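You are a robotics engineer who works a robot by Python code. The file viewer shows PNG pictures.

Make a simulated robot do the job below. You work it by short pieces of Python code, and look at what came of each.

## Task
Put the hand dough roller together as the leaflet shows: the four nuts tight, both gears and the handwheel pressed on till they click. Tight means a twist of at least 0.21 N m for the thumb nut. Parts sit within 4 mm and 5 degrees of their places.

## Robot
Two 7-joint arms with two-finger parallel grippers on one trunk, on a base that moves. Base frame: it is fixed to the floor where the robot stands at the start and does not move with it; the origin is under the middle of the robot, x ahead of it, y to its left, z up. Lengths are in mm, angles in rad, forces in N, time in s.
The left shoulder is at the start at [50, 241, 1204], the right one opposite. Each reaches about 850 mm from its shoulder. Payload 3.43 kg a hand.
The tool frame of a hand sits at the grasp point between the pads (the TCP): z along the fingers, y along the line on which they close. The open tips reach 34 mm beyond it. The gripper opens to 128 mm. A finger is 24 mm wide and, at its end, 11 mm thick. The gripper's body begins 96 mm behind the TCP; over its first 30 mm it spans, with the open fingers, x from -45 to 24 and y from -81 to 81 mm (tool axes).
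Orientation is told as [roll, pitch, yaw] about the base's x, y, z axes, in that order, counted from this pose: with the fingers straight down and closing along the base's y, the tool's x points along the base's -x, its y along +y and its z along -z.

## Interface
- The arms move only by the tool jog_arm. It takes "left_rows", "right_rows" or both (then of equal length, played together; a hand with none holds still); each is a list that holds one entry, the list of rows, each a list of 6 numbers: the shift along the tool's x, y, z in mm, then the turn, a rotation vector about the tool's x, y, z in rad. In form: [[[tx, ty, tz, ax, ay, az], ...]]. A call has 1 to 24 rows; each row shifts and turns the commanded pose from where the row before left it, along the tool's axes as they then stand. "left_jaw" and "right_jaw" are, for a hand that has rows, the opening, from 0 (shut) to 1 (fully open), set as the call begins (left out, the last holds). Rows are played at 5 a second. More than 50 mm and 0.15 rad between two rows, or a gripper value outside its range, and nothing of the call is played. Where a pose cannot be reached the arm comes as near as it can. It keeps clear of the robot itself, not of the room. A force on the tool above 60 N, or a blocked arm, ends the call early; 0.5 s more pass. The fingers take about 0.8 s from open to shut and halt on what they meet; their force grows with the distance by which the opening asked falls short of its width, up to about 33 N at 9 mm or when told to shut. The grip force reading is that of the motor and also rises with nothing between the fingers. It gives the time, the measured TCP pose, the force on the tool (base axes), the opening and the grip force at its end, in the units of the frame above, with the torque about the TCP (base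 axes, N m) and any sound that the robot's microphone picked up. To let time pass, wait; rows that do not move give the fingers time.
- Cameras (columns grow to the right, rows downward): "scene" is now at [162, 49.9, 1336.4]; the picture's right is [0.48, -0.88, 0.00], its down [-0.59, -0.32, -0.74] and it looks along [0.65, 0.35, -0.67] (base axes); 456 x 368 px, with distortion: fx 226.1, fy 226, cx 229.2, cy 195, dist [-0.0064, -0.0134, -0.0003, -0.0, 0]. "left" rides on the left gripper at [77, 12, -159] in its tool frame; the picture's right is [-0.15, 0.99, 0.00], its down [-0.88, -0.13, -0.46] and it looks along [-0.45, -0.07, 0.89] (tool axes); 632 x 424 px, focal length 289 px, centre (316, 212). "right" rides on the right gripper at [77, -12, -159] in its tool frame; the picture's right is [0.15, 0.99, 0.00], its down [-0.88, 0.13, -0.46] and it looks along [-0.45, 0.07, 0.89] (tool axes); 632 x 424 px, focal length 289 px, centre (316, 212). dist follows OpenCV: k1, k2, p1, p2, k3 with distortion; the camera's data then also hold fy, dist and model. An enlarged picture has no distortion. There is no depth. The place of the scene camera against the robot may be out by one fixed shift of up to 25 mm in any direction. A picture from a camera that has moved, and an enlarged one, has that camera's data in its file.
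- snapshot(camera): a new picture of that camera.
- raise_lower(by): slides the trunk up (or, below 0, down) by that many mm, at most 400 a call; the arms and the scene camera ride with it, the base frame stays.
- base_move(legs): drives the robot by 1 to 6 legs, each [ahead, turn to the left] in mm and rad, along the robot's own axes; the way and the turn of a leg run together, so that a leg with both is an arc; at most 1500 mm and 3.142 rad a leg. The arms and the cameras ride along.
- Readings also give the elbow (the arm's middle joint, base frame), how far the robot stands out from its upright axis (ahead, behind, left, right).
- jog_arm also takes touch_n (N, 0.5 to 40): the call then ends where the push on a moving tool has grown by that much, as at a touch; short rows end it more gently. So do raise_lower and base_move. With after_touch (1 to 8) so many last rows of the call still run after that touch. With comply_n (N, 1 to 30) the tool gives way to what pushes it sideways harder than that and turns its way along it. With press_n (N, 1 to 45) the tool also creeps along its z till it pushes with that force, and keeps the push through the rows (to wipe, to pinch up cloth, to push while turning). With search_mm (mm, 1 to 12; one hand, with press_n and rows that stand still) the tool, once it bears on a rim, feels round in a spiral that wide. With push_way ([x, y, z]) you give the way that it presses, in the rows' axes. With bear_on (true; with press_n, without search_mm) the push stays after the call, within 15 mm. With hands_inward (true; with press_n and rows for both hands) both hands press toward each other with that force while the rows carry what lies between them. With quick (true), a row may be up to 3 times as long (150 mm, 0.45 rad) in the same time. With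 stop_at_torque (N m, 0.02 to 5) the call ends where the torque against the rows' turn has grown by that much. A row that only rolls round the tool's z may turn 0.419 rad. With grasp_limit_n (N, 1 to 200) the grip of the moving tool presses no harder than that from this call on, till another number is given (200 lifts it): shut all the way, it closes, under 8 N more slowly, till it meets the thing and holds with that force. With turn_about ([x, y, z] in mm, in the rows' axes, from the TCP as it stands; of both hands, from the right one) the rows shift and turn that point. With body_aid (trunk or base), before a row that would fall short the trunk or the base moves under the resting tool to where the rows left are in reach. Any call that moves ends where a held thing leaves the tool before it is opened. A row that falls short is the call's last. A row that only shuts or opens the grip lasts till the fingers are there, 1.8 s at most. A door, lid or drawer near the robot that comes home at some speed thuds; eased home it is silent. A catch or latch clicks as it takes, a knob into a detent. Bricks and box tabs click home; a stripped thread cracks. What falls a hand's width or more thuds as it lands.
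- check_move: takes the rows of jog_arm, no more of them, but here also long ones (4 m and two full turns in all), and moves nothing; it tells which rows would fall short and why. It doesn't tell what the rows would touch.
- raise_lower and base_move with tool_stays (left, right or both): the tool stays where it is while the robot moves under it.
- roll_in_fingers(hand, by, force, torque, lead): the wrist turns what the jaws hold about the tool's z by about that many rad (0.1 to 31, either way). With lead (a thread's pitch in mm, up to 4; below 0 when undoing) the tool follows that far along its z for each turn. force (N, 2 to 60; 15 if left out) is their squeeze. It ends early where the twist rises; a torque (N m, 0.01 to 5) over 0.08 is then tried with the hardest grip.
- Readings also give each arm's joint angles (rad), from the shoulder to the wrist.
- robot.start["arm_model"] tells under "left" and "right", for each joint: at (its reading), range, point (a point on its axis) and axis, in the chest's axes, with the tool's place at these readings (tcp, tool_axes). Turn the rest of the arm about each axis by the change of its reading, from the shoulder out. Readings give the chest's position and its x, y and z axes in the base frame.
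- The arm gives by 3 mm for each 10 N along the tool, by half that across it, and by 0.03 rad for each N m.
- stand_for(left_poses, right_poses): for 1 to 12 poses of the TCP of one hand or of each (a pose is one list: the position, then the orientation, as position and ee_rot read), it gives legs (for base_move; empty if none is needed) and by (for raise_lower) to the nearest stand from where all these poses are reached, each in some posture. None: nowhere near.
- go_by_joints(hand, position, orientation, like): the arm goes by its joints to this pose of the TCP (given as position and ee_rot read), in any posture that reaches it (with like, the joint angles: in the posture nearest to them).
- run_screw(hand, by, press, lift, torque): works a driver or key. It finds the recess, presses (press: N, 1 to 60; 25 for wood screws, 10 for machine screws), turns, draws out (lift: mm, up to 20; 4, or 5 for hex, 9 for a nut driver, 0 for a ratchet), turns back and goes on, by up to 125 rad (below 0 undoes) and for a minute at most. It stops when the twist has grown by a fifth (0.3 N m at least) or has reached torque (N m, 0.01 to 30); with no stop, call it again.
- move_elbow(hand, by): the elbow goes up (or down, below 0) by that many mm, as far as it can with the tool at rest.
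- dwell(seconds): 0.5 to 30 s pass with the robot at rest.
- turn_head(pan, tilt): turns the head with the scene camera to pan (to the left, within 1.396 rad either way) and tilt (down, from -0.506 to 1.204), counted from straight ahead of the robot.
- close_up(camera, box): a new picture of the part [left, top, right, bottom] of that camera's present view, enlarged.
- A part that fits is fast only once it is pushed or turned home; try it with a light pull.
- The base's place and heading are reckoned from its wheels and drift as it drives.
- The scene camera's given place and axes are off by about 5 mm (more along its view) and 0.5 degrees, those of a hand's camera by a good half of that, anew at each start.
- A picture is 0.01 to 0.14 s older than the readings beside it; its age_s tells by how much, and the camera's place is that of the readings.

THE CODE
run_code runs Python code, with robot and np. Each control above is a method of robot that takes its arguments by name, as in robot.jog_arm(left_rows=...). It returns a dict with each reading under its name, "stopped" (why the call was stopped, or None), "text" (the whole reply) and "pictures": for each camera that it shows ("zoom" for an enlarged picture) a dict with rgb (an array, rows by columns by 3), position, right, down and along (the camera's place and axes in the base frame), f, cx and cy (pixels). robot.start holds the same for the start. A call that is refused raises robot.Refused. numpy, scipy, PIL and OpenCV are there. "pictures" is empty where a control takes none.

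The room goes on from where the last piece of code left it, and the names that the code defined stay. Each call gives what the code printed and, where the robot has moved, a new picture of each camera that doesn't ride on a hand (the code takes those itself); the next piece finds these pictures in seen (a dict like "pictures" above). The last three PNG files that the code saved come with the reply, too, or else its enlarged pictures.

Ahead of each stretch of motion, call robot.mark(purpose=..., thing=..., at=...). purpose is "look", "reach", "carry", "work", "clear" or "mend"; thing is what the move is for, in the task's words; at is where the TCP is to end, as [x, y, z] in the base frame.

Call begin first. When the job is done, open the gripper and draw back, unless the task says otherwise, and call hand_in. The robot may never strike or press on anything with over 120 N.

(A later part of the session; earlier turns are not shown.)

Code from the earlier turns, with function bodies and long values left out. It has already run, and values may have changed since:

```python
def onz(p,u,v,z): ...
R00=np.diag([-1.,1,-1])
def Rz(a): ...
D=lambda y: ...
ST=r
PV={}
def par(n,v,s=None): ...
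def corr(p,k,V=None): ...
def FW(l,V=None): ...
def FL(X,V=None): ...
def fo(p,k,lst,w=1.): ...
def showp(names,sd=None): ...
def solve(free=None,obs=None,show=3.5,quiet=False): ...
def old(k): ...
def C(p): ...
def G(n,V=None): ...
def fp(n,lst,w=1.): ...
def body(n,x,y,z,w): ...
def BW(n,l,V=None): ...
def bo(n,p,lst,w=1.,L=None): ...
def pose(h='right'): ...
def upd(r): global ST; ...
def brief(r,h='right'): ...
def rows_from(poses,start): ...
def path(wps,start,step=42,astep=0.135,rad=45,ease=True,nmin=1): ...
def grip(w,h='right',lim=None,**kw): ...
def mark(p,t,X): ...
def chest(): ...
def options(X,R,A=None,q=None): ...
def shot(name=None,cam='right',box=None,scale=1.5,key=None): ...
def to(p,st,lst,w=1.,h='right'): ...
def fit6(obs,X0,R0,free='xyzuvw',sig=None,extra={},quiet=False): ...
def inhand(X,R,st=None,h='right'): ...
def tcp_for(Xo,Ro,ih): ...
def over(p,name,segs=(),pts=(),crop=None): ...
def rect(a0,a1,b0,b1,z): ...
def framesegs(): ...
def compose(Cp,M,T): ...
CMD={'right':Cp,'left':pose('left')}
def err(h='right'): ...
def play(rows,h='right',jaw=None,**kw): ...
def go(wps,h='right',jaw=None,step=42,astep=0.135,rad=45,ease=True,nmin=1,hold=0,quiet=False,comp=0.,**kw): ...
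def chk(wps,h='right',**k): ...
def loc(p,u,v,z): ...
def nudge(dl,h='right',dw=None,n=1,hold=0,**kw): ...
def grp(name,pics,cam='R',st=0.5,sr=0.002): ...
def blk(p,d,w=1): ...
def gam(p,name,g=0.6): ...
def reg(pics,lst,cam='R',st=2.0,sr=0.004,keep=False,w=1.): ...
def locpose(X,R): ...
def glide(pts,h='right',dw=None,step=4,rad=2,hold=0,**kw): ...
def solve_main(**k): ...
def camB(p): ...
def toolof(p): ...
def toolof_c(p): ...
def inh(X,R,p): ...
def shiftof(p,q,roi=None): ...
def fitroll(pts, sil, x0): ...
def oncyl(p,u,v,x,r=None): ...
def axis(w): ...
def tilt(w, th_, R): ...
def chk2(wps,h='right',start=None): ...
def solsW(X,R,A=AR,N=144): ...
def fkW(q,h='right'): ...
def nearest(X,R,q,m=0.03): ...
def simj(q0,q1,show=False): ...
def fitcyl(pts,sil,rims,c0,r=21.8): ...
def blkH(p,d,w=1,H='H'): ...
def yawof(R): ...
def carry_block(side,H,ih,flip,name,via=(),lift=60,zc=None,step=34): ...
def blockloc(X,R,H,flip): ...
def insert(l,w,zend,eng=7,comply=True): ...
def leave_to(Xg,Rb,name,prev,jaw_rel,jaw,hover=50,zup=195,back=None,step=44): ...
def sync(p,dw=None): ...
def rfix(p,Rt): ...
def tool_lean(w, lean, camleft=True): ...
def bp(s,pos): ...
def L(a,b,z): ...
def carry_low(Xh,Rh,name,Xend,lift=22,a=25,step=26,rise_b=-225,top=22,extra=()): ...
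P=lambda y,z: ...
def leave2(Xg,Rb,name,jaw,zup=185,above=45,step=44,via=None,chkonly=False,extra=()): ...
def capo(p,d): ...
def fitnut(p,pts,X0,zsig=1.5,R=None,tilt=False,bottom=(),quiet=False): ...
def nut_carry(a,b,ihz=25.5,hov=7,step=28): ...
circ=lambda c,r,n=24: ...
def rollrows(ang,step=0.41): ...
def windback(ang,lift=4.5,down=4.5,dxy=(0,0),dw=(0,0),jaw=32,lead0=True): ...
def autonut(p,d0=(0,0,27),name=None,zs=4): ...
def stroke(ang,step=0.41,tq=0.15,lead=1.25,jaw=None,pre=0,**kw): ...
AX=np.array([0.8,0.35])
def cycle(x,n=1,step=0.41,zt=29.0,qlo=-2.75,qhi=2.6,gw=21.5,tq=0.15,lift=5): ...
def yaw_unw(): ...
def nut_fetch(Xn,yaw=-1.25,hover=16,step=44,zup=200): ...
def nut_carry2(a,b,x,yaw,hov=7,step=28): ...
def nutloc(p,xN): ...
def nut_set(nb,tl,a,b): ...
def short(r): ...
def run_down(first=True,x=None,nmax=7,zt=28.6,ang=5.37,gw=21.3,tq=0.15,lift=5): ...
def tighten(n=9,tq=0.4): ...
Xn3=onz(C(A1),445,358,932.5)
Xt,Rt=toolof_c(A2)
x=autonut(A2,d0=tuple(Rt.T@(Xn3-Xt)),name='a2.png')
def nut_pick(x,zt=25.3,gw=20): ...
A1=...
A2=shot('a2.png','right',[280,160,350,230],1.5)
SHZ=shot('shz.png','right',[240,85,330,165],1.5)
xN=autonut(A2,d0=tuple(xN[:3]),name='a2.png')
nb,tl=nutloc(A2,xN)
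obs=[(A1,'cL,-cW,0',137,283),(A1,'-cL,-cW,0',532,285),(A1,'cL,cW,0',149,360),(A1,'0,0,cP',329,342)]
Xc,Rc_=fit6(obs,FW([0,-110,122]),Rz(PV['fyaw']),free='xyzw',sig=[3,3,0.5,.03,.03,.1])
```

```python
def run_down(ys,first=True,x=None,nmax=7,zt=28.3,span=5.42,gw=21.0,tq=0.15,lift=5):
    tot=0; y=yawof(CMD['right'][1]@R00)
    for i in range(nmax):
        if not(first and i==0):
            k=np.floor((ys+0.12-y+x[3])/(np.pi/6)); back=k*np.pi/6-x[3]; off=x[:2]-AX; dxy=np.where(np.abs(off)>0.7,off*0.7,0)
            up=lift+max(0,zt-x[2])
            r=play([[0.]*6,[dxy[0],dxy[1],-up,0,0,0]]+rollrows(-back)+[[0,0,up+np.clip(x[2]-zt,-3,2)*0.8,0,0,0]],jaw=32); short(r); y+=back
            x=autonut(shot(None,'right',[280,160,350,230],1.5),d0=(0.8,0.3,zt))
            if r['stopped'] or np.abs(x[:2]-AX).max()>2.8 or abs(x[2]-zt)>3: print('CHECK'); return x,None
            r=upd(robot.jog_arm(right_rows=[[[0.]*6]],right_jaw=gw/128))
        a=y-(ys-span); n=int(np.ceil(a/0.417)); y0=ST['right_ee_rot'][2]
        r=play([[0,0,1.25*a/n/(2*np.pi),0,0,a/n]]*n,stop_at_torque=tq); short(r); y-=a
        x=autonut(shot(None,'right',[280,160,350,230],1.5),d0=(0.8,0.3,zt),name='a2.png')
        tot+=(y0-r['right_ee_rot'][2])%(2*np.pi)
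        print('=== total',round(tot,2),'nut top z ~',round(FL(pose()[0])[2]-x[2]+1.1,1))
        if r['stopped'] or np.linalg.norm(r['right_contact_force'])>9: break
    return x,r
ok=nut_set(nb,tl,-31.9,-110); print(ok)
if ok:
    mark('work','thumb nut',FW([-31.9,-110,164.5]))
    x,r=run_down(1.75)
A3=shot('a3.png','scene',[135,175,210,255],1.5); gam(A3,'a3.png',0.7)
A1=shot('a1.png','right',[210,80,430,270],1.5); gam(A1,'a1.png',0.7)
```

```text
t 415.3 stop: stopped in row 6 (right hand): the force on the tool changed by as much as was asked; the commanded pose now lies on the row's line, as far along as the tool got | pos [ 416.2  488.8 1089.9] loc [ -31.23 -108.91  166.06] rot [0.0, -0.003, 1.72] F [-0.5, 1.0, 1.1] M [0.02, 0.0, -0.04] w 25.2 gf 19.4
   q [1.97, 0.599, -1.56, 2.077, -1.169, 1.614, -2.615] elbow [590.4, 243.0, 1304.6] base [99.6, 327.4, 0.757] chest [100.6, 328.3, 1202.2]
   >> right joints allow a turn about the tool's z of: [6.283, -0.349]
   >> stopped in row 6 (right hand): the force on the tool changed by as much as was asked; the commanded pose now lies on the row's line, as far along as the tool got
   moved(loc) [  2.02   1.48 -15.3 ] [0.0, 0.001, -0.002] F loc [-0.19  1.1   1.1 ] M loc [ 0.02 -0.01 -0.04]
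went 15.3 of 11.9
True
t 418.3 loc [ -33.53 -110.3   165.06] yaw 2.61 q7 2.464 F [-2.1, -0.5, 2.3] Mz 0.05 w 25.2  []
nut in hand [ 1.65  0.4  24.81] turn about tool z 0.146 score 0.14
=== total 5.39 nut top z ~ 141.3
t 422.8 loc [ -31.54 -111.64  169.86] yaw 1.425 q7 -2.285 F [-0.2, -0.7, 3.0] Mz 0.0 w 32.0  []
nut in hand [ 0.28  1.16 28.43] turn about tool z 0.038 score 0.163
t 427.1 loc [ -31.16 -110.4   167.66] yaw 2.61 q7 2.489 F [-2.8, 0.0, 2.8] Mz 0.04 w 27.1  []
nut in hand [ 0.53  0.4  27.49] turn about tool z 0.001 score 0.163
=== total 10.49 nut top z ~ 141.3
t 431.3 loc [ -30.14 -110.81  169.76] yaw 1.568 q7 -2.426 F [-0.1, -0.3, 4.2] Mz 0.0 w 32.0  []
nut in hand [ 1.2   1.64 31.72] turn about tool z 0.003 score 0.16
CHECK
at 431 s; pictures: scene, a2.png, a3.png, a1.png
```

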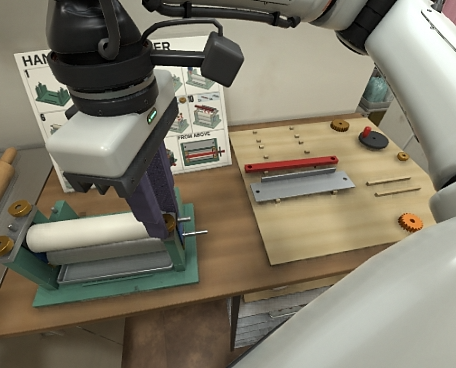

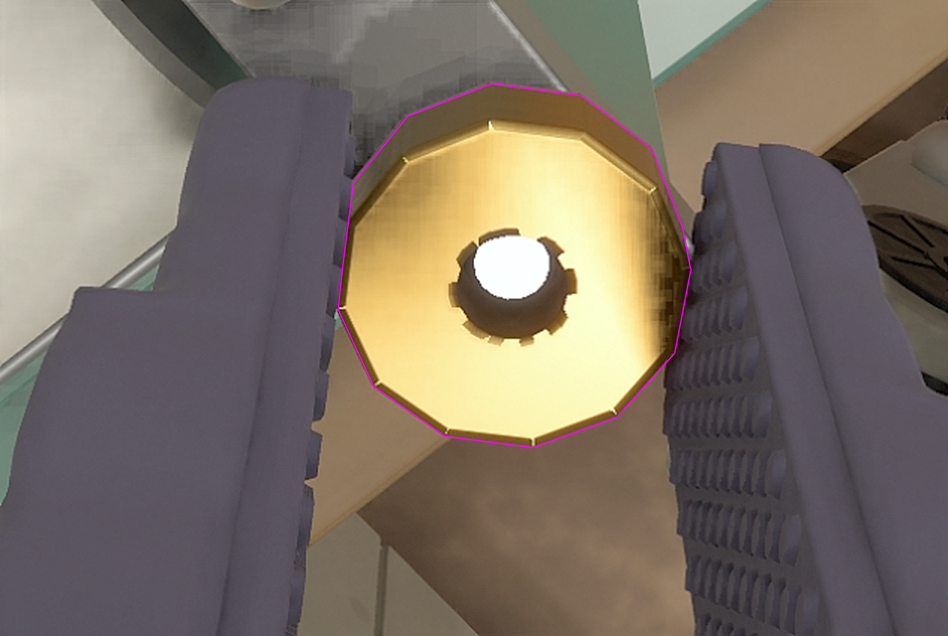

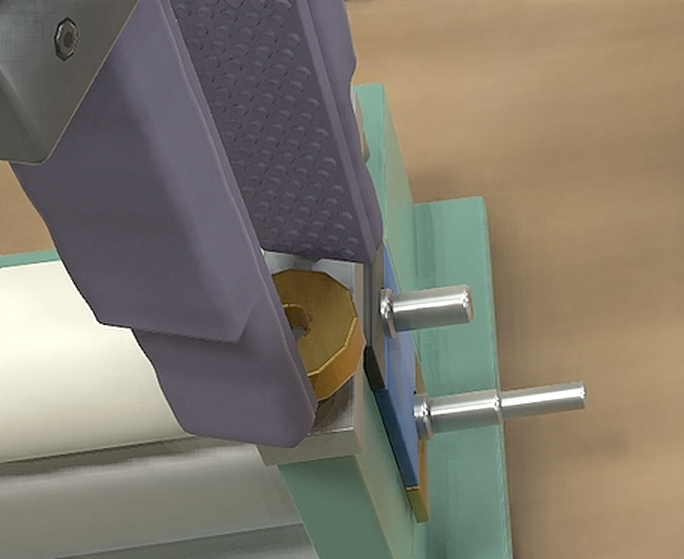

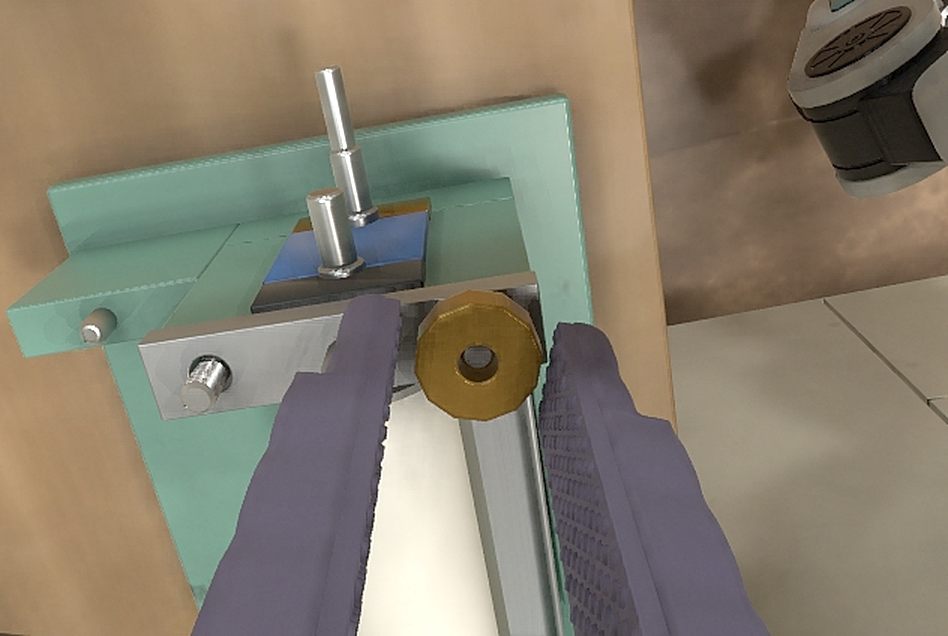

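```python
r=play([[0,0.7,-0.5,0,0,0],[0.3,0.7,0,0,0,0],[0,0,1.2,0,0,0],[0,0,1.2,0,0,0]],jaw=28.6); short(r)
x=autonut(shot(None,'right',[280,160,350,230],1.5),d0=(0.8,0.3,28.5),name='a0.png')
if x[2]<30 and abs(r['right_contact_force'][2])<2.5:
    r=upd(robot.jog_arm(right_rows=[[[0.]*6]],right_jaw=21/128))
    x,r=run_down(1.2,span=5.03,nmax=4)
A1=shot('a1.png','right',[210,80,430,270],1.5); gam(A1,'a1.png',0.7)
```

```text
t 432.5 loc [ -30.18 -110.28  169.76] yaw 1.567 q7 -2.41 F [2.6, 2.2, 9.8] Mz 0.0 w 29.6  []
nut in hand [ 0.95  1.62 29.86] turn about tool z 0.005 score 0.158
at 433 s; pictures: scene, a0.png, a1.png
```

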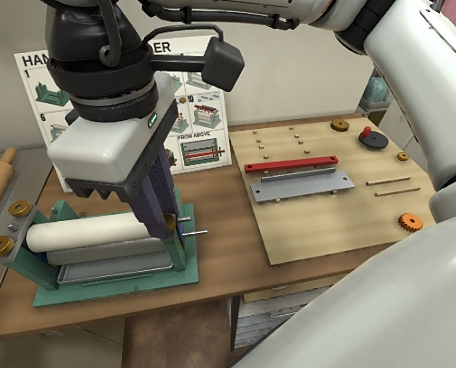

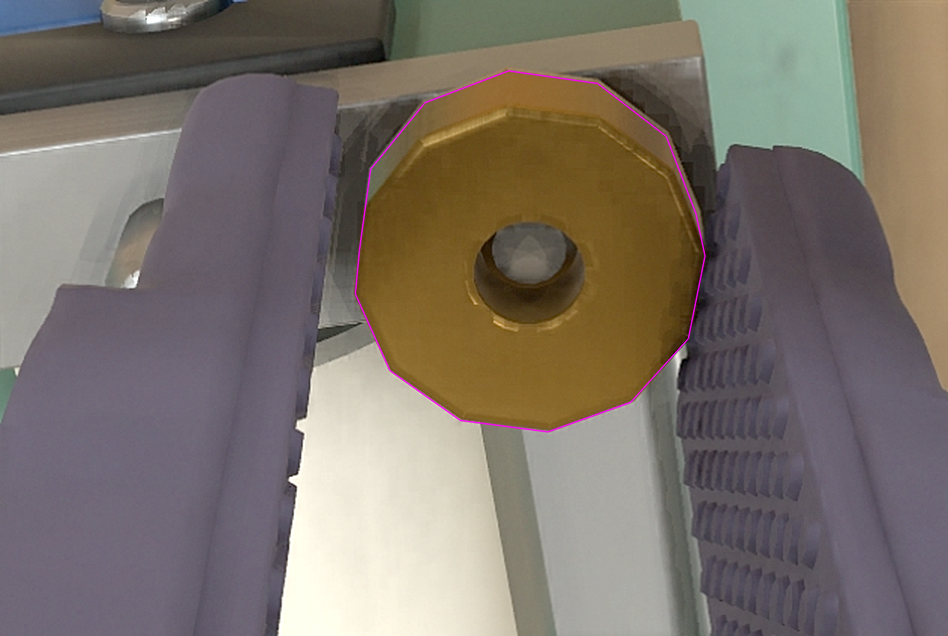

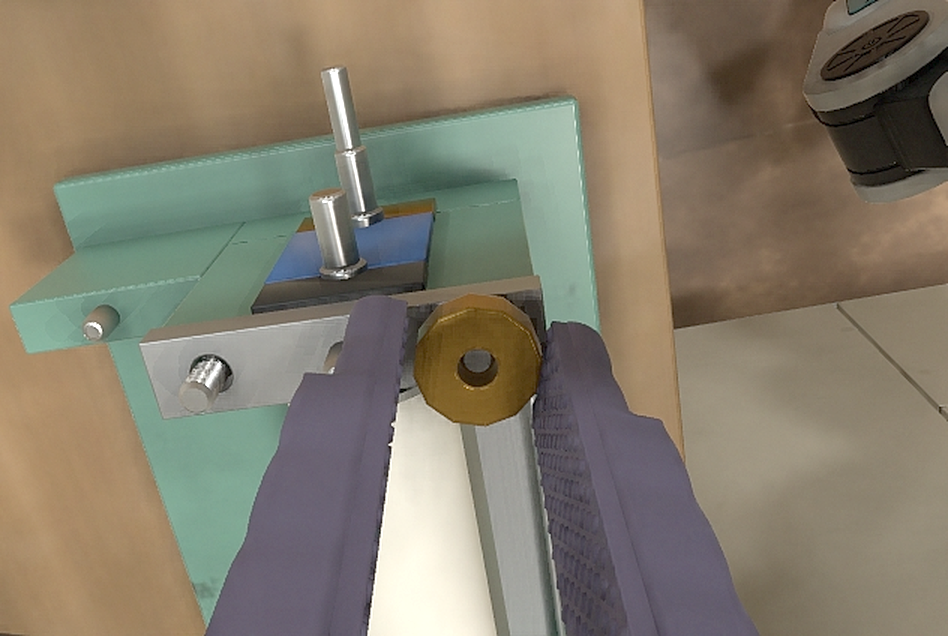

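```python
mark('mend','thumb nut',pose()[0])
r=play([[0,0,-4,0,0,0],[0.]*6,[0.]*6],jaw=21); short(r)
x=autonut(shot(None,'right',[280,160,350,230],1.5),d0=(0.8,0.3,30),name='a0.png')
if x[2]<32 and np.linalg.norm(r['right_contact_force'])<5 and r['right_width']>24:
    mark('work','thumb nut',FW([-31.9,-110,164.5]))
    x,r=run_down(1.2,span=5.03,nmax=4)
A1=shot('a1.png','right',[210,80,430,270],1.5); gam(A1,'a1.png',0.7)
```

```text
t 433.5 loc [ -32.01 -110.45  168.56] yaw 1.567 q7 -2.417 F [0.0, -0.4, -0.5] Mz -0.02 w 25.8  []
nut in hand [-0.3   0.35 29.7 ] turn about tool z -0.137 score 0.13
t 436.7 loc [ -31.18 -110.81  168.46] yaw 2.45 q7 2.658 F [2.1, -0.3, 0.8] Mz 0.01 w 25.8  []
nut in hand [-0.01  0.42 29.49] turn about tool z -0.13 score 0.138
=== total 5.4 nut top z ~ 140.1
t 440.5 loc [ -32.16 -109.57  167.86] yaw 1.012 q7 -1.873 F [0.8, 0.5, -0.4] Mz 0.01 w 32.6  []
nut in hand [ 0.27 -0.58 28.92] turn about tool z -0.007 score 0.166
t 444.4 loc [ -31.02 -110.96  165.66] yaw 2.45 q7 2.677 F [4.5, -1.9, 1.0] Mz 0.01 w 25.2  []
nut in hand [ 0.13  0.41 28.35] turn about tool z -0.157 score 0.142
=== total 10.24 nut top z ~ 138.4
t 448.6 loc [ -32.47 -109.89  166.46] yaw 1.041 q7 -1.897 F [0.2, -0.8, 0.7] Mz -0.01 w 32.5  []
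nut in hand [-0.13 -0.38 29.43] turn about tool z 0.042 score 0.167
t 452.2 loc [ -31.16 -111.44  164.06] yaw 2.449 q7 2.705 F [1.2, -1.6, 4.3] Mz 0.1 w 25.5  []
nut in hand [ 0.62  0.43 28.47] turn about tool z -0.156 score 0.139
=== total 15.12 nut top z ~ 136.7
t 456.5 loc [ -33.61 -109.86  163.46] yaw 1.041 q7 -1.888 F [-0.2, 0.8, 0.2] Mz -0.03 w 32.4  []
nut in hand [-0.23  0.09 27.27] turn about tool z 0.023 score 0.165
t 458.6 loc [ -33.76 -110.02  163.46] yaw 0.655 q7 -1.51 F [-0.7, -0.6, 0.2] Mz -0.04 w 25.3 stopped in row 3 (right hand): the torque grew by the amount []
nut in hand [ 0.06  0.2  26.64] turn about tool z -0.094 score 0.136
=== total 15.5 nut top z ~ 137.9
at 459 s; pictures: scene, a0.png, a2.png, a1.png
```

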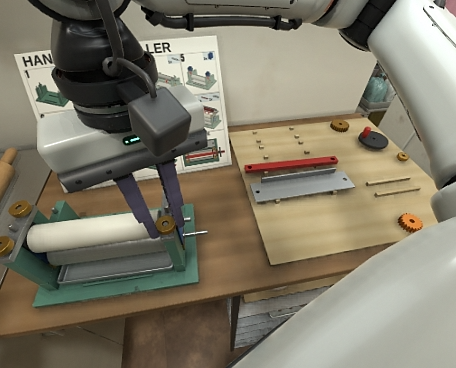

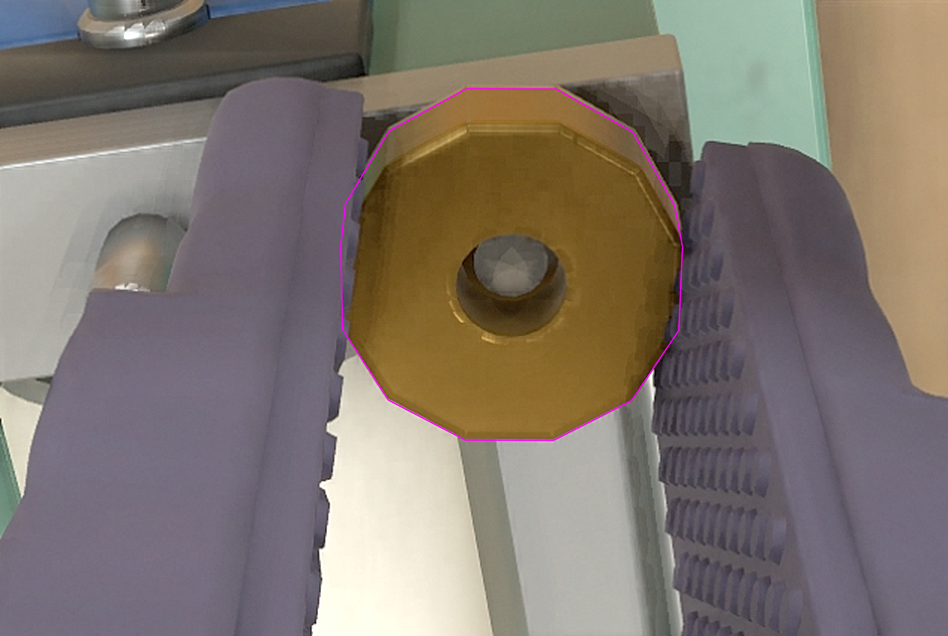

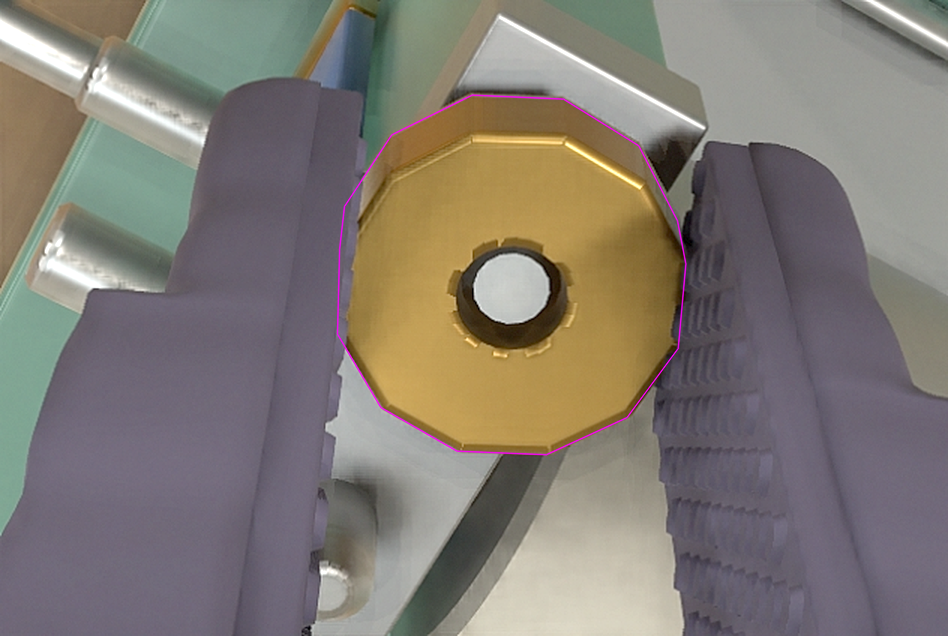

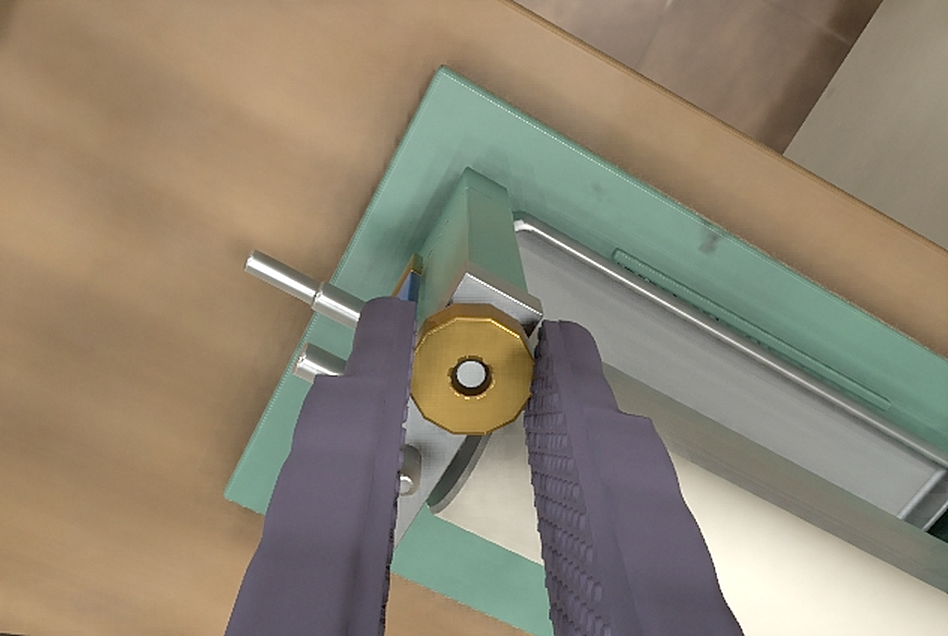

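```python
def tighten(n=12,tq=0.36):
    r=upd(robot.jog_arm(right_rows=[[[0.]*6]],right_jaw=14/128)); short(r); y0=r['right_ee_rot'][2]
    x0=autonut(shot(None,'right',[280,160,350,230],1.5),d0=(0.8,0.3,28))
    r=play([[0,0,0,0,0,0.07]]*n,stop_at_torque=tq); short(r)
    x=autonut(shot(None,'right',[280,160,350,230],1.5),d0=(0.8,0.3,28),name='a2.png'); t=(y0-r['right_ee_rot'][2]+1)%(2*np.pi)-1
    print('hand turned',round(t,3),'nut turned (mod 30 deg)',round((t+x[3]-x0[3]+.1)%(np.pi/6)-.1,3),'fingers from the pin line',round(np.degrees((r['right_ee_rot'][2]+np.pi/2-PV['fyaw'])%np.pi)))
    return x,r
x,r=tighten()
```

```text
t 459.1 loc [ -33.76 -110.02  163.46] yaw 0.655 q7 -1.51 F [-0.9, -0.3, 0.1] Mz 0.01 w 25.0  []
nut in hand [-0.27  0.32 27.5 ] turn about tool z -0.14 score 0.131
t 460.1 loc [ -33.83 -109.9   163.46] yaw 0.58 q7 -1.433 F [0.3, -0.1, 0.8] Mz -0.2 w 25.0 stopped in row 3 (right hand): the torque grew by the amount []
nut in hand [-0.4   0.36 27.69] turn about tool z -0.15 score 0.132
hand turned 0.075 nut turned (mod 30 deg) 0.065 fingers from the pin line 106
at 460 s; pictures: scene, a2.png
```

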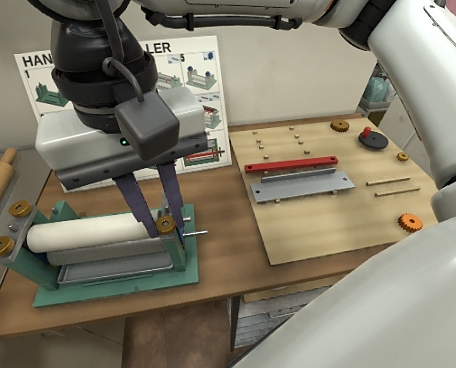

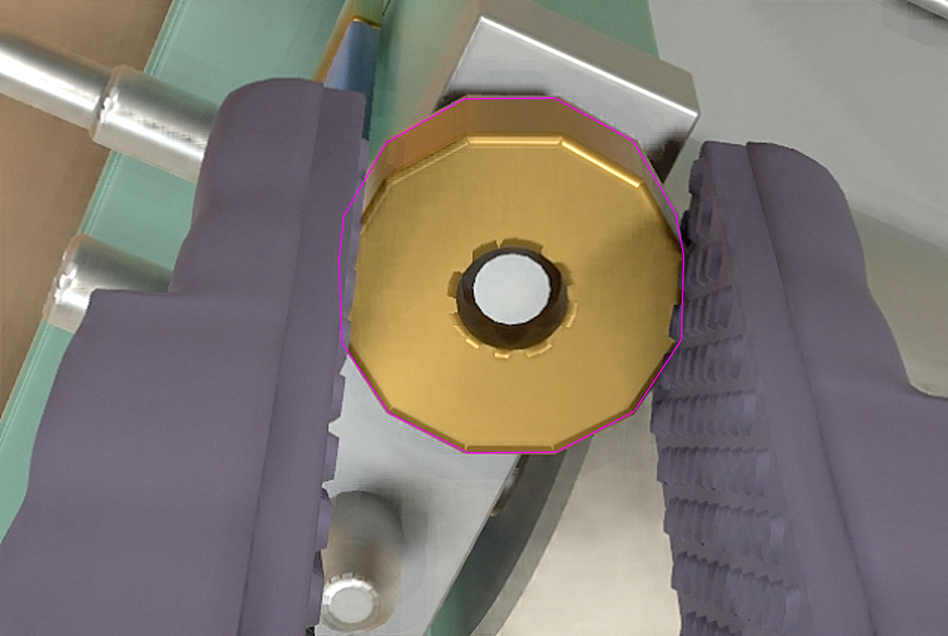

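```python
def nut_fetch(Xn,yaw=-1.25,hover=12,step=44,zup=200):
    Xc,Rc=CMD['right']; l=FL(Xc); y0=yaw_unw(); dy=yaw-y0; Xg=Xn+[0,0,34+hover]
    wp=[(FW([l[0],l[1],zup]),Rc),(FW([45,-260,zup-12]),D(y0+dy*0.4)),(Xg+[-8,30,45],D(y0+dy*0.97)),(Xg,D(yaw))]
    r=chk(wp+[(Xg-[0,0,25],D(yaw))],step=step,astep=0.145)
    if 'every row' not in r['text']: return False
    mark('clear','thumb nut',wp[0][0]); grip(33)
    mark('reach','thumb nut',Xn+[0,0,25])
    r=go(wp,jaw=42,rad=[16,80,30],step=step,astep=0.145); return not r['stopped']
Xn4=np.array([795.,-32.,932.5]); print(yaw_unw())
ok=nut_fetch(Xn4,yaw=-0.8); print(ok)
if ok:
    A2=shot('a2.png','right',[270,135,370,225],1.5); Xt,Rt=toolof_c(A2); x=autonut(A2,d0=tuple(Rt.T@(Xn4-Xt)),name='a2.png')
    W2=shot('w2.png','right',None,1.5)
    if np.abs(x[:2]).max()<9 and 40<x[2]<56:
        xN=nut_pick(x)
        if 24<ST['right_width']<28:
            print(nut_carry2(31.9,-110,xN,1.66))
            A1=shot('a1.png','right',[210,80,430,270],1.5); gam(A1,'a1.png',0.7)
```

```text
0.5800000000000001
18 rows: every row is in reach
t 460.8 stop: None | pos [ 414.   487.1 1087.4] loc [ -33.83 -109.9   163.56] rot [0.002, -0.003, 0.587] F [0.2, -1.0, -0.2] M [-0.01, 0.02, 0.02] w 33.2 gf 0.1
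   q [1.862, 0.597, -1.459, 2.091, -1.227, 1.682, -1.442] elbow [597.9, 249.8, 1283.0] base [99.6, 327.4, 0.757] chest [99.2, 329.4, 1203.4]
   >> right joints allow a turn about the tool's z of: [5.236, -1.571]
t 465.4 stop: None | pos [801.7 -30.5 978.5] loc [ 186.27 -717.99   54.66] rot [0.003, 0.004, -0.796] F [0.3, -0.1, -0.1] M [0.02, 0.0, 0.03] w 41.9 gf 0.0
   q [1.648, 1.698, -1.588, 1.07, -1.602, 1.616, -2.213] elbow [500.2, -49.5, 1200.4] base [99.6, 327.4, 0.757] chest [100.8, 328.3, 1203.1]
   >> right joints allow a turn about the tool's z of: [5.061, -0.698]
   miss(loc) [ 6.85 -0.52  0.  ] [0.005, -0.001, 0.004]
True
nut in hand [ 3.52 -6.07 44.55] turn about tool z 0.186 score 0.168
t 466.5 loc [ 177.89 -715.65   34.66] yaw -0.979 q7 -2.012 F [0.9, 0.9, 0.0] Mz -0.01 w 36.1  []
nut in hand [-1.29  0.98 26.1 ] turn about tool z 0.017 score 0.161
t 467.0 loc [ 179.19 -719.28   34.16] yaw -0.979 q7 -2.025 F [-0.4, -0.2, 0.1] Mz -0.02 w 36.1  []
t 467.9 loc [ 179.12 -719.16   34.16] yaw -0.979 q7 -2.025 F [0.8, -0.6, 0.4] Mz 0.0 w 25.5  []
19.7
nut in hand [ 1.06  0.35 25.95] turn about tool z 0.178 score 0.139
28 rows: every row is in reach
t 474.8 stop: None | pos [ 479.3  508.1 1104.5] loc [  34.76 -108.83  180.66] rot [0.005, -0.005, 1.668] F [0.1, 1.1, -0.3] M [0.0, 0.03, -0.01] w 25.5 gf 20.1
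   q [1.803, 0.634, -1.395, 1.888, -1.286, 1.796, -2.747] elbow [602.0, 240.9, 1265.0] base [99.6, 327.4, 0.757] chest [98.7, 328.4, 1201.2]
   >> right joints allow a turn about the tool's z of: [6.283, -0.175]
   miss(loc) [ 2.86  1.17 -0.55] [0.006, 0.004, 0.008]
True
at 475 s; pictures: scene, w2.png, a0.png, a1.png
```

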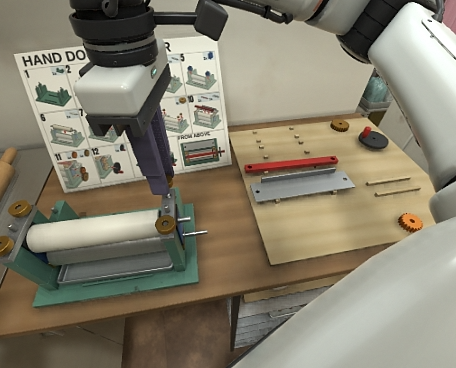

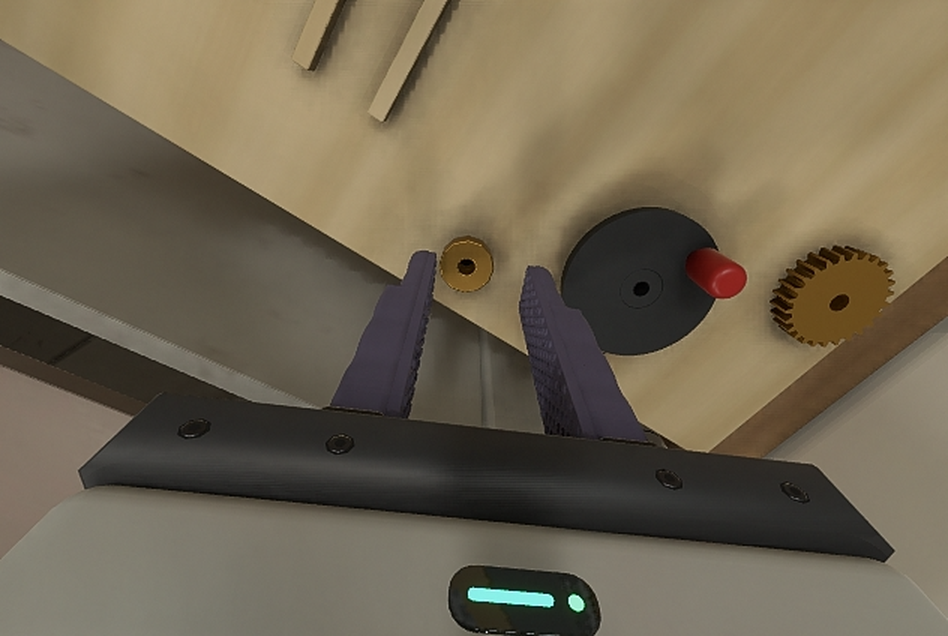

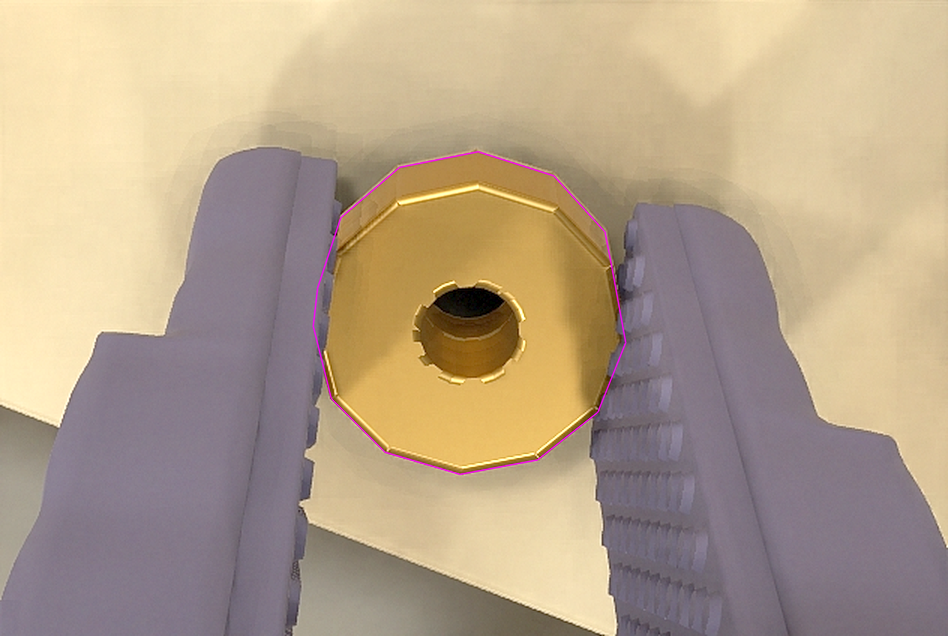

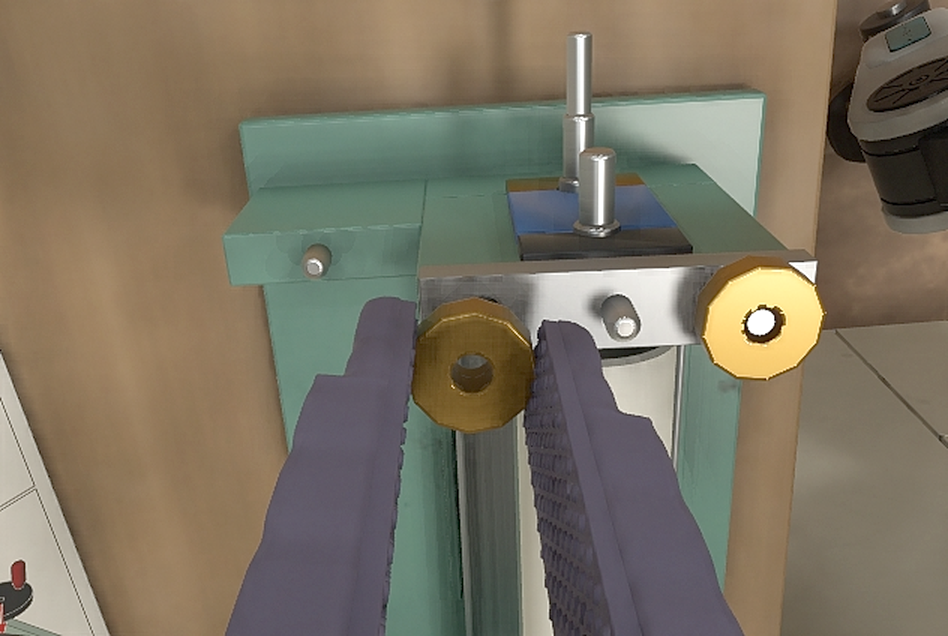

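```python
A2=shot('a2.png','right',[280,160,350,230],1.5); SHZ2=shot('shz2.png','right',[310,83,400,163],1.5); gam(SHZ2,'shz2.png',0.7); SHW2=A1
reg([A1,A2,SHZ2],[(A1,'-sa,-sb,zs',761,321),(A1,'ap,-sb,zpin',313,267),(A1,'ab2,-br,0',239,124),(A1,'af,-br,0',768,94),(A1,'-a2,RO,0',694,165),(A1,'a2,RO,0',427,181),(A1,'a2,RO,zr',421,227),(A1,'ab,RO,zr',223,237),(A1,'ab,RI,zr',230,285)])
xN=autonut(A2,d0=tuple(xN[:3]),name='a2.png'); nb,tl=nutloc(A2,xN)
obs=[(A1,'cL,-cW,0',419,279),(A1,'-cL,-cW,0',817,261),(A1,'0,0,cP',626,326)]
Xc,Rc_=fit6(obs,FW([0,-110,122]),Rz(PV['fyaw']),free='xyzw',sig=[3,3,0.5,.03,.03,.1]); locpose(Xc,Rc_)
```

```text
rms 1.18
h41 cam shift loc [0.96 0.27 0.38] rot [0.0018, -0.0017, -0.0]
nut in hand [ 1.19  0.41 25.78] turn about tool z 0.183 score 0.132
tool [  34.69 -108.58  180.58] nut bottom [  33.95 -109.99  140.4 ] tilt [-0.002, 0.004, -1.0]
fit rms 0.96 d [-1.02 -0.46 -0.06] [0.0, 0.0, -0.009] {} sd [0.16, 0.213, 0.424, 0.004]
loc [  -1.02 -110.46  121.94] rot [0.0, 0.0, -0.009]
at 475 s; pictures: shz2.png, a2.png
```

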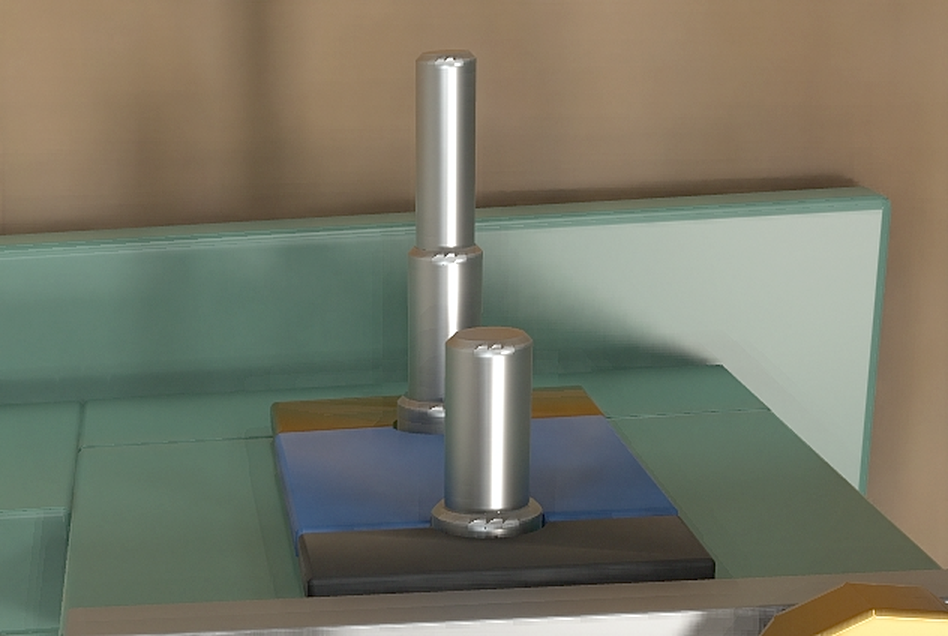

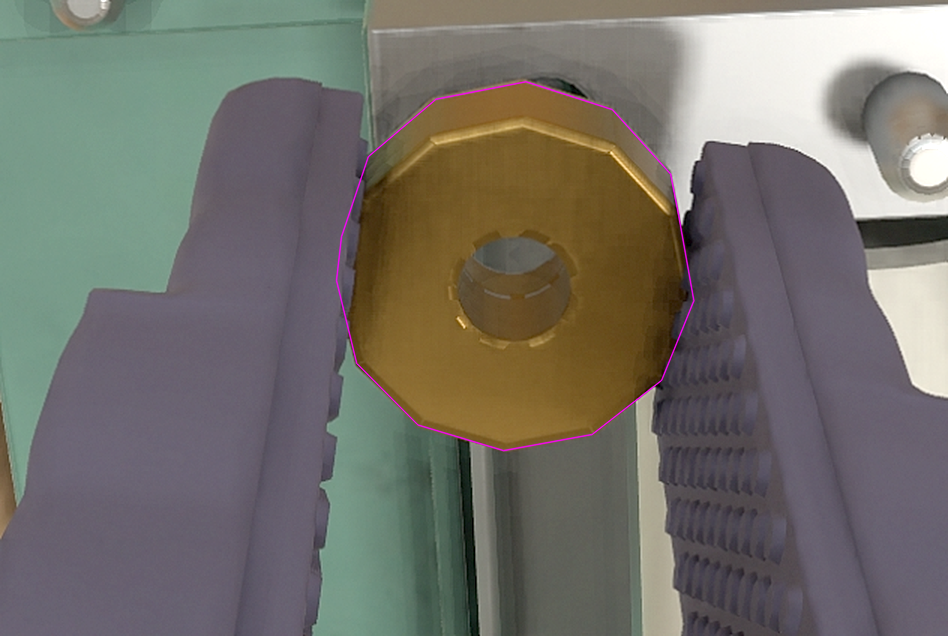

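```python
ok=nut_set(nb,tl,31.9,-110); print(ok)
if ok:
    mark('work','thumb nut',FW([31.9,-110,164.5]))
    x,r=run_down(1.25,span=5.17)
A1=shot('a1.png','right',[210,80,430,270],1.5); gam(A1,'a1.png',0.7)
```

```text
t 476.8 stop: stopped in row 6 (right hand): the force on the tool changed by as much as was asked; the commanded pose now lies on the row's line, as far along as the tool got | pos [ 475.9  506.1 1090.6] loc [  30.92 -109.75  166.76] rot [-0.007, 0.002, 1.667] F [2.6, 0.9, 0.0] M [0.05, -0.08, -0.03] w 25.5 gf 20.5
   q [1.782, 0.632, -1.41, 1.916, -1.316, 1.782, -2.726] elbow [604.2, 240.7, 1259.3] base [99.6, 327.4, 0.757] chest [98.9, 328.5, 1201.2]
   >> right joints allow a turn about the tool's z of: [6.283, -0.175]
   >> stopped in row 6 (right hand): the force on the tool changed by as much as was asked; the commanded pose now lies on the row's line, as far along as the tool got
   moved(loc) [ -3.84  -0.92 -13.9 ] [-0.009, -0.01, -0.001] F loc [2.75 0.1  0.  ] M loc [ 0.02 -0.09 -0.03]
went 13.9 of 12.2
True
t 480.0 loc [  32.52 -110.34  166.86] yaw 2.364 q7 2.7 F [-0.1, 2.8, 0.0] Mz 0.01 w 25.4  []
nut in hand [ 0.86  0.36 26.29] turn about tool z 0.162 score 0.134
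=== total 5.59 nut top z ~ 141.7
t 484.0 loc [  30.93 -109.03  167.16] yaw 1.158 q7 -2.22 F [0.3, -0.3, -0.3] Mz 0.03 w 31.9  []
nut in hand [ 0.7  -0.58 25.67] turn about tool z -0.016 score 0.166
t 488.5 loc [  32.52 -109.3   165.26] yaw 2.354 q7 2.724 F [3.8, -0.6, 1.3] Mz -0.01 w 27.2  []
nut in hand [ 0.92  0.36 25.33] turn about tool z -0.07 score 0.161
=== total 10.67 nut top z ~ 141.0
t 492.7 loc [  30.46 -110.24  168.96] yaw 0.862 q7 -1.922 F [0.3, 0.2, -0.6] Mz -0.03 w 31.8  []
nut in hand [-0.48 -0.14 28.07] turn about tool z 0.011 score 0.171
t 496.4 loc [  32.5  -111.07  166.96] yaw 2.352 q7 2.735 F [3.6, 0.9, 0.5] Mz 0.0 w 27.0  []
nut in hand [-0.16  0.31 27.92] turn about tool z -0.017 score 0.161
=== total 15.46 nut top z ~ 140.1
t 500.3 loc [  30.13 -109.93  169.66] yaw 1.335 q7 -2.396 F [-0.2, 1.0, 0.2] Mz 0.01 w 32.3  []
nut in hand [ 0.43 -1.12 28.99] turn about tool z 0.019 score 0.163
t 503.8 loc [  33.57 -110.67  166.86] yaw 2.356 q7 2.693 F [4.4, -0.9, 2.7] Mz 0.03 w 25.4  []
nut in hand [ 0.66  0.35 28.29] turn about tool z -0.155 score 0.134
=== total 20.72 nut top z ~ 139.7
t 508.5 loc [  31.07 -109.28  165.86] yaw 0.948 q7 -2.012 F [-0.4, -0.3, 1.2] Mz 0.02 w 32.6  []
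nut in hand [ 0.61 -1.04 27.58] turn about tool z 0.034 score 0.17
t 512.6 loc [  31.72 -110.21  165.56] yaw 2.354 q7 2.714 F [6.0, -1.3, -0.2] Mz 0.07 w 25.6  []
nut in hand [ 0.27  0.25 28.23] turn about tool z -0.125 score 0.134
=== total 25.6 nut top z ~ 138.4
t 517.2 loc [  28.45 -110.99  165.46] yaw 0.916 q7 -1.974 F [0.0, -0.1, -0.7] Mz -0.02 w 32.3  []
nut in hand [-0.45 -0.42 27.83] turn about tool z 0.003 score 0.169
t 518.8 loc [  29.51 -110.27  164.56] yaw 0.568 q7 -1.632 F [0.0, -1.0, -0.5] Mz 0.08 w 25.7 stopped in row 3 (right hand): the torque grew by the amount []
nut in hand [-1.62  0.47 28.15] turn about tool z -0.175 score 0.158
=== total 25.94 nut top z ~ 137.5
at 519 s; pictures: scene, a2.png, a1.png
```

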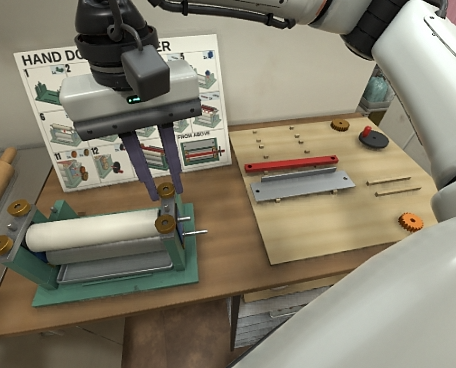

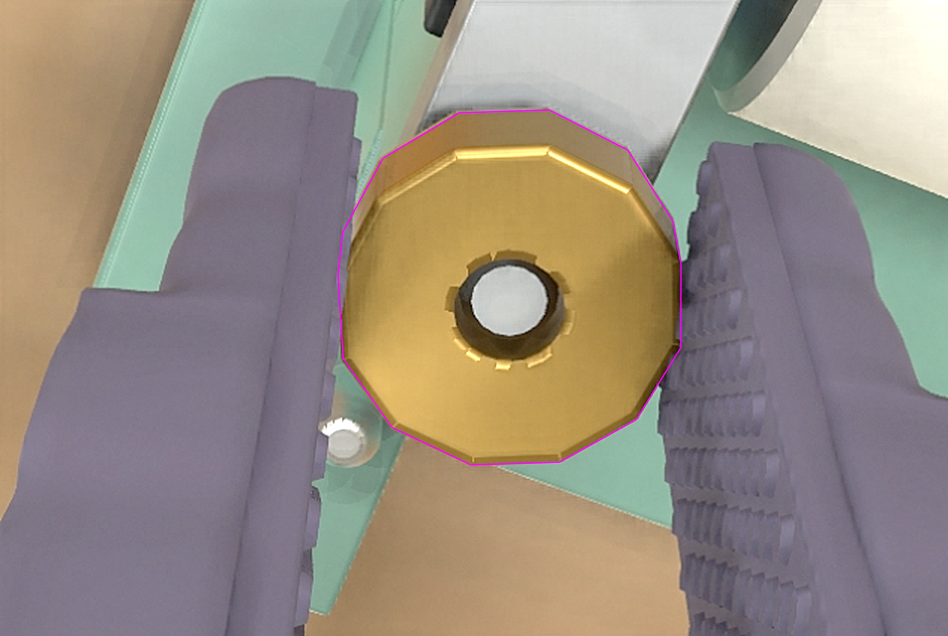

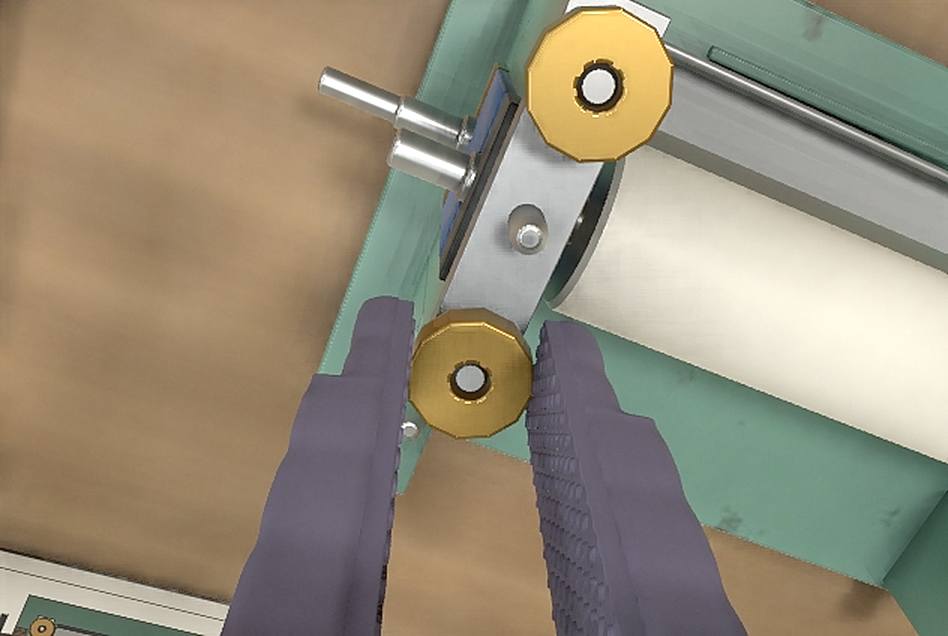

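```python
x,r=tighten()
SB=shot('sb.png','scene',[235,140,365,215],1.5)
```

```text
t 519.2 loc [  29.51 -110.27  164.56] yaw 0.568 q7 -1.634 F [0.0, -0.5, -0.1] Mz 0.02 w 25.1  []
nut in hand [-1.14  0.32 27.95] turn about tool z -0.135 score 0.14
t 520.2 loc [  29.47 -110.04  164.56] yaw 0.491 q7 -1.559 F [-0.9, 0.6, -0.3] Mz -0.17 w 25.1 stopped in row 3 (right hand): the torque grew by the amount []
nut in hand [-1.14  0.34 27.83] turn about tool z -0.147 score 0.138
hand turned 0.077 nut turned (mod 30 deg) 0.065 fingers from the pin line 101
at 520 s; pictures: scene, a2.png, sb.png
```

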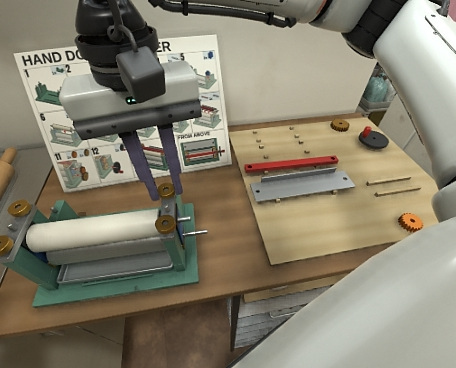

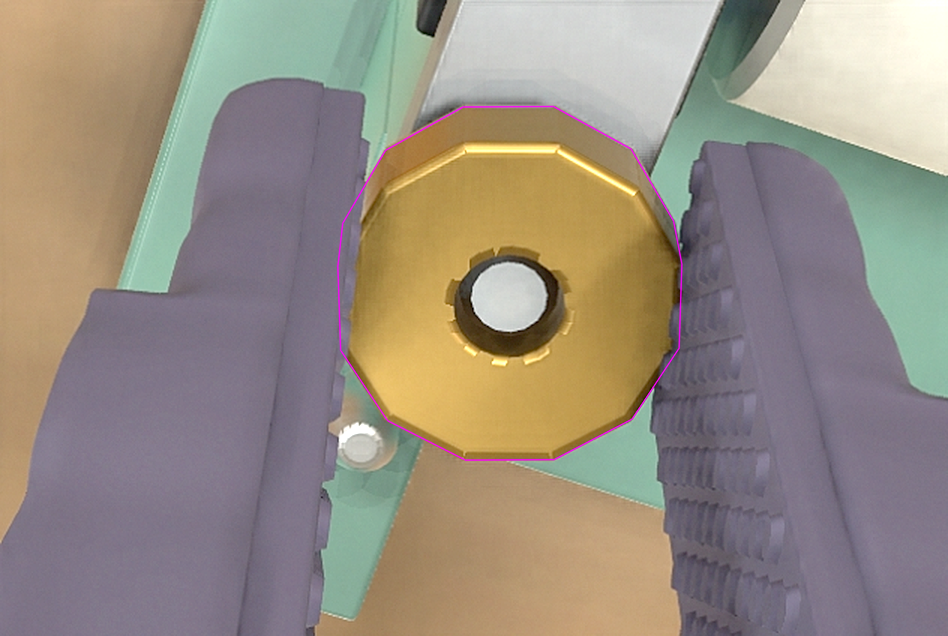

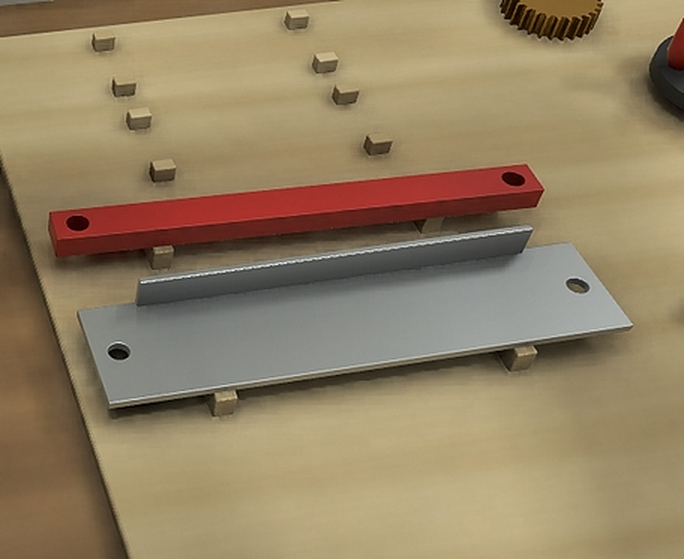

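```python
c=C(SB); hl,hr=onz(c,77,222,943),onz(c,513,178,943); print(hl,hr,np.linalg.norm(hl-hr))
pl,pr=onz(c,119,351,933),onz(c,577,285,933); print(pl,pr,np.linalg.norm(pl-pr))
u=(hl-hr)/np.linalg.norm(hl-hr); yb=np.arctan2(-u[1],-u[0]); Xbar=(hl+hr)/2; print(Xbar,yb)
Xg=Xbar+u*12+[0,0,34+18]; Rb=D(yb)
Xc,Rc=CMD['right']; l=FL(Xc); y0=yaw_unw(); dy=yb-y0
wp=[(FW([l[0],l[1],195]),Rc),(FW([70,-230,185]),D(y0+dy*0.45)),(Xg+[-8,15,40],D(y0+dy*0.97)),(Xg,Rb)]
r=chk(wp+[(Xg-[0,0,30],Rb)],astep=0.145)
if 'every row' in r['text']:
    mark('clear','thumb nut',wp[0][0]); grip(33)
    mark('reach','red bar',Xg-[0,0,30]); r=go(wp,jaw=38,rad=[14,70,25],astep=0.145)
    A0=shot('a0.png','right',None,1.5); A1=shot('a1.png','right',[290,0,400,75],1.5); A2=shot('a2.png','right',[240,110,400,280],1.5)
```

```text
[676.97 381.13 943.  ] [737.81 170.38 943.  ] 219.34962954051247
[606.45 356.53 933.  ] [676.  147.9 933. ] 219.91809749857194
[707.39 275.76 943.  ] -1.2897748940135538
16 rows: every row is in reach
t 520.9 stop: None | pos [ 474.7  505.4 1088.5] loc [  29.57 -110.07  164.66] rot [-0.004, 0.0, 0.499] F [-0.8, 0.7, -0.8] M [0.0, 0.0, 0.01] w 33.1 gf 0.1
   q [1.834, 0.641, -1.478, 1.922, -1.283, 1.733, -1.567] elbow [601.1, 239.2, 1271.3] base [99.6, 327.4, 0.757] chest [99.3, 328.3, 1202.6]
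   >> right joints allow a turn about the tool's z of: [5.061, -1.396]
t 524.4 stop: None | pos [707.5 290.1 996.5] loc [ 189.55 -383.85   72.66] rot [0.0, 0.002, -1.28] F [-0.7, 0.5, -0.3] M [-0.04, 0.01, -0.02] w 37.9 gf 0.1
   q [1.707, 1.377, -1.63, 1.763, -1.529, 1.639, -0.716] elbow [563.6, 23.8, 1208.8] base [99.6, 327.4, 0.757] chest [98.4, 327.9, 1200.2]
   >> right joints allow a turn about the tool's z of: [3.665, -2.269]
   miss(loc) [4.11 1.69 1.5 ] [0.002, -0.0, 0.01]
at 524 s; pictures: scene, a0.png, a1.png, a2.png
```

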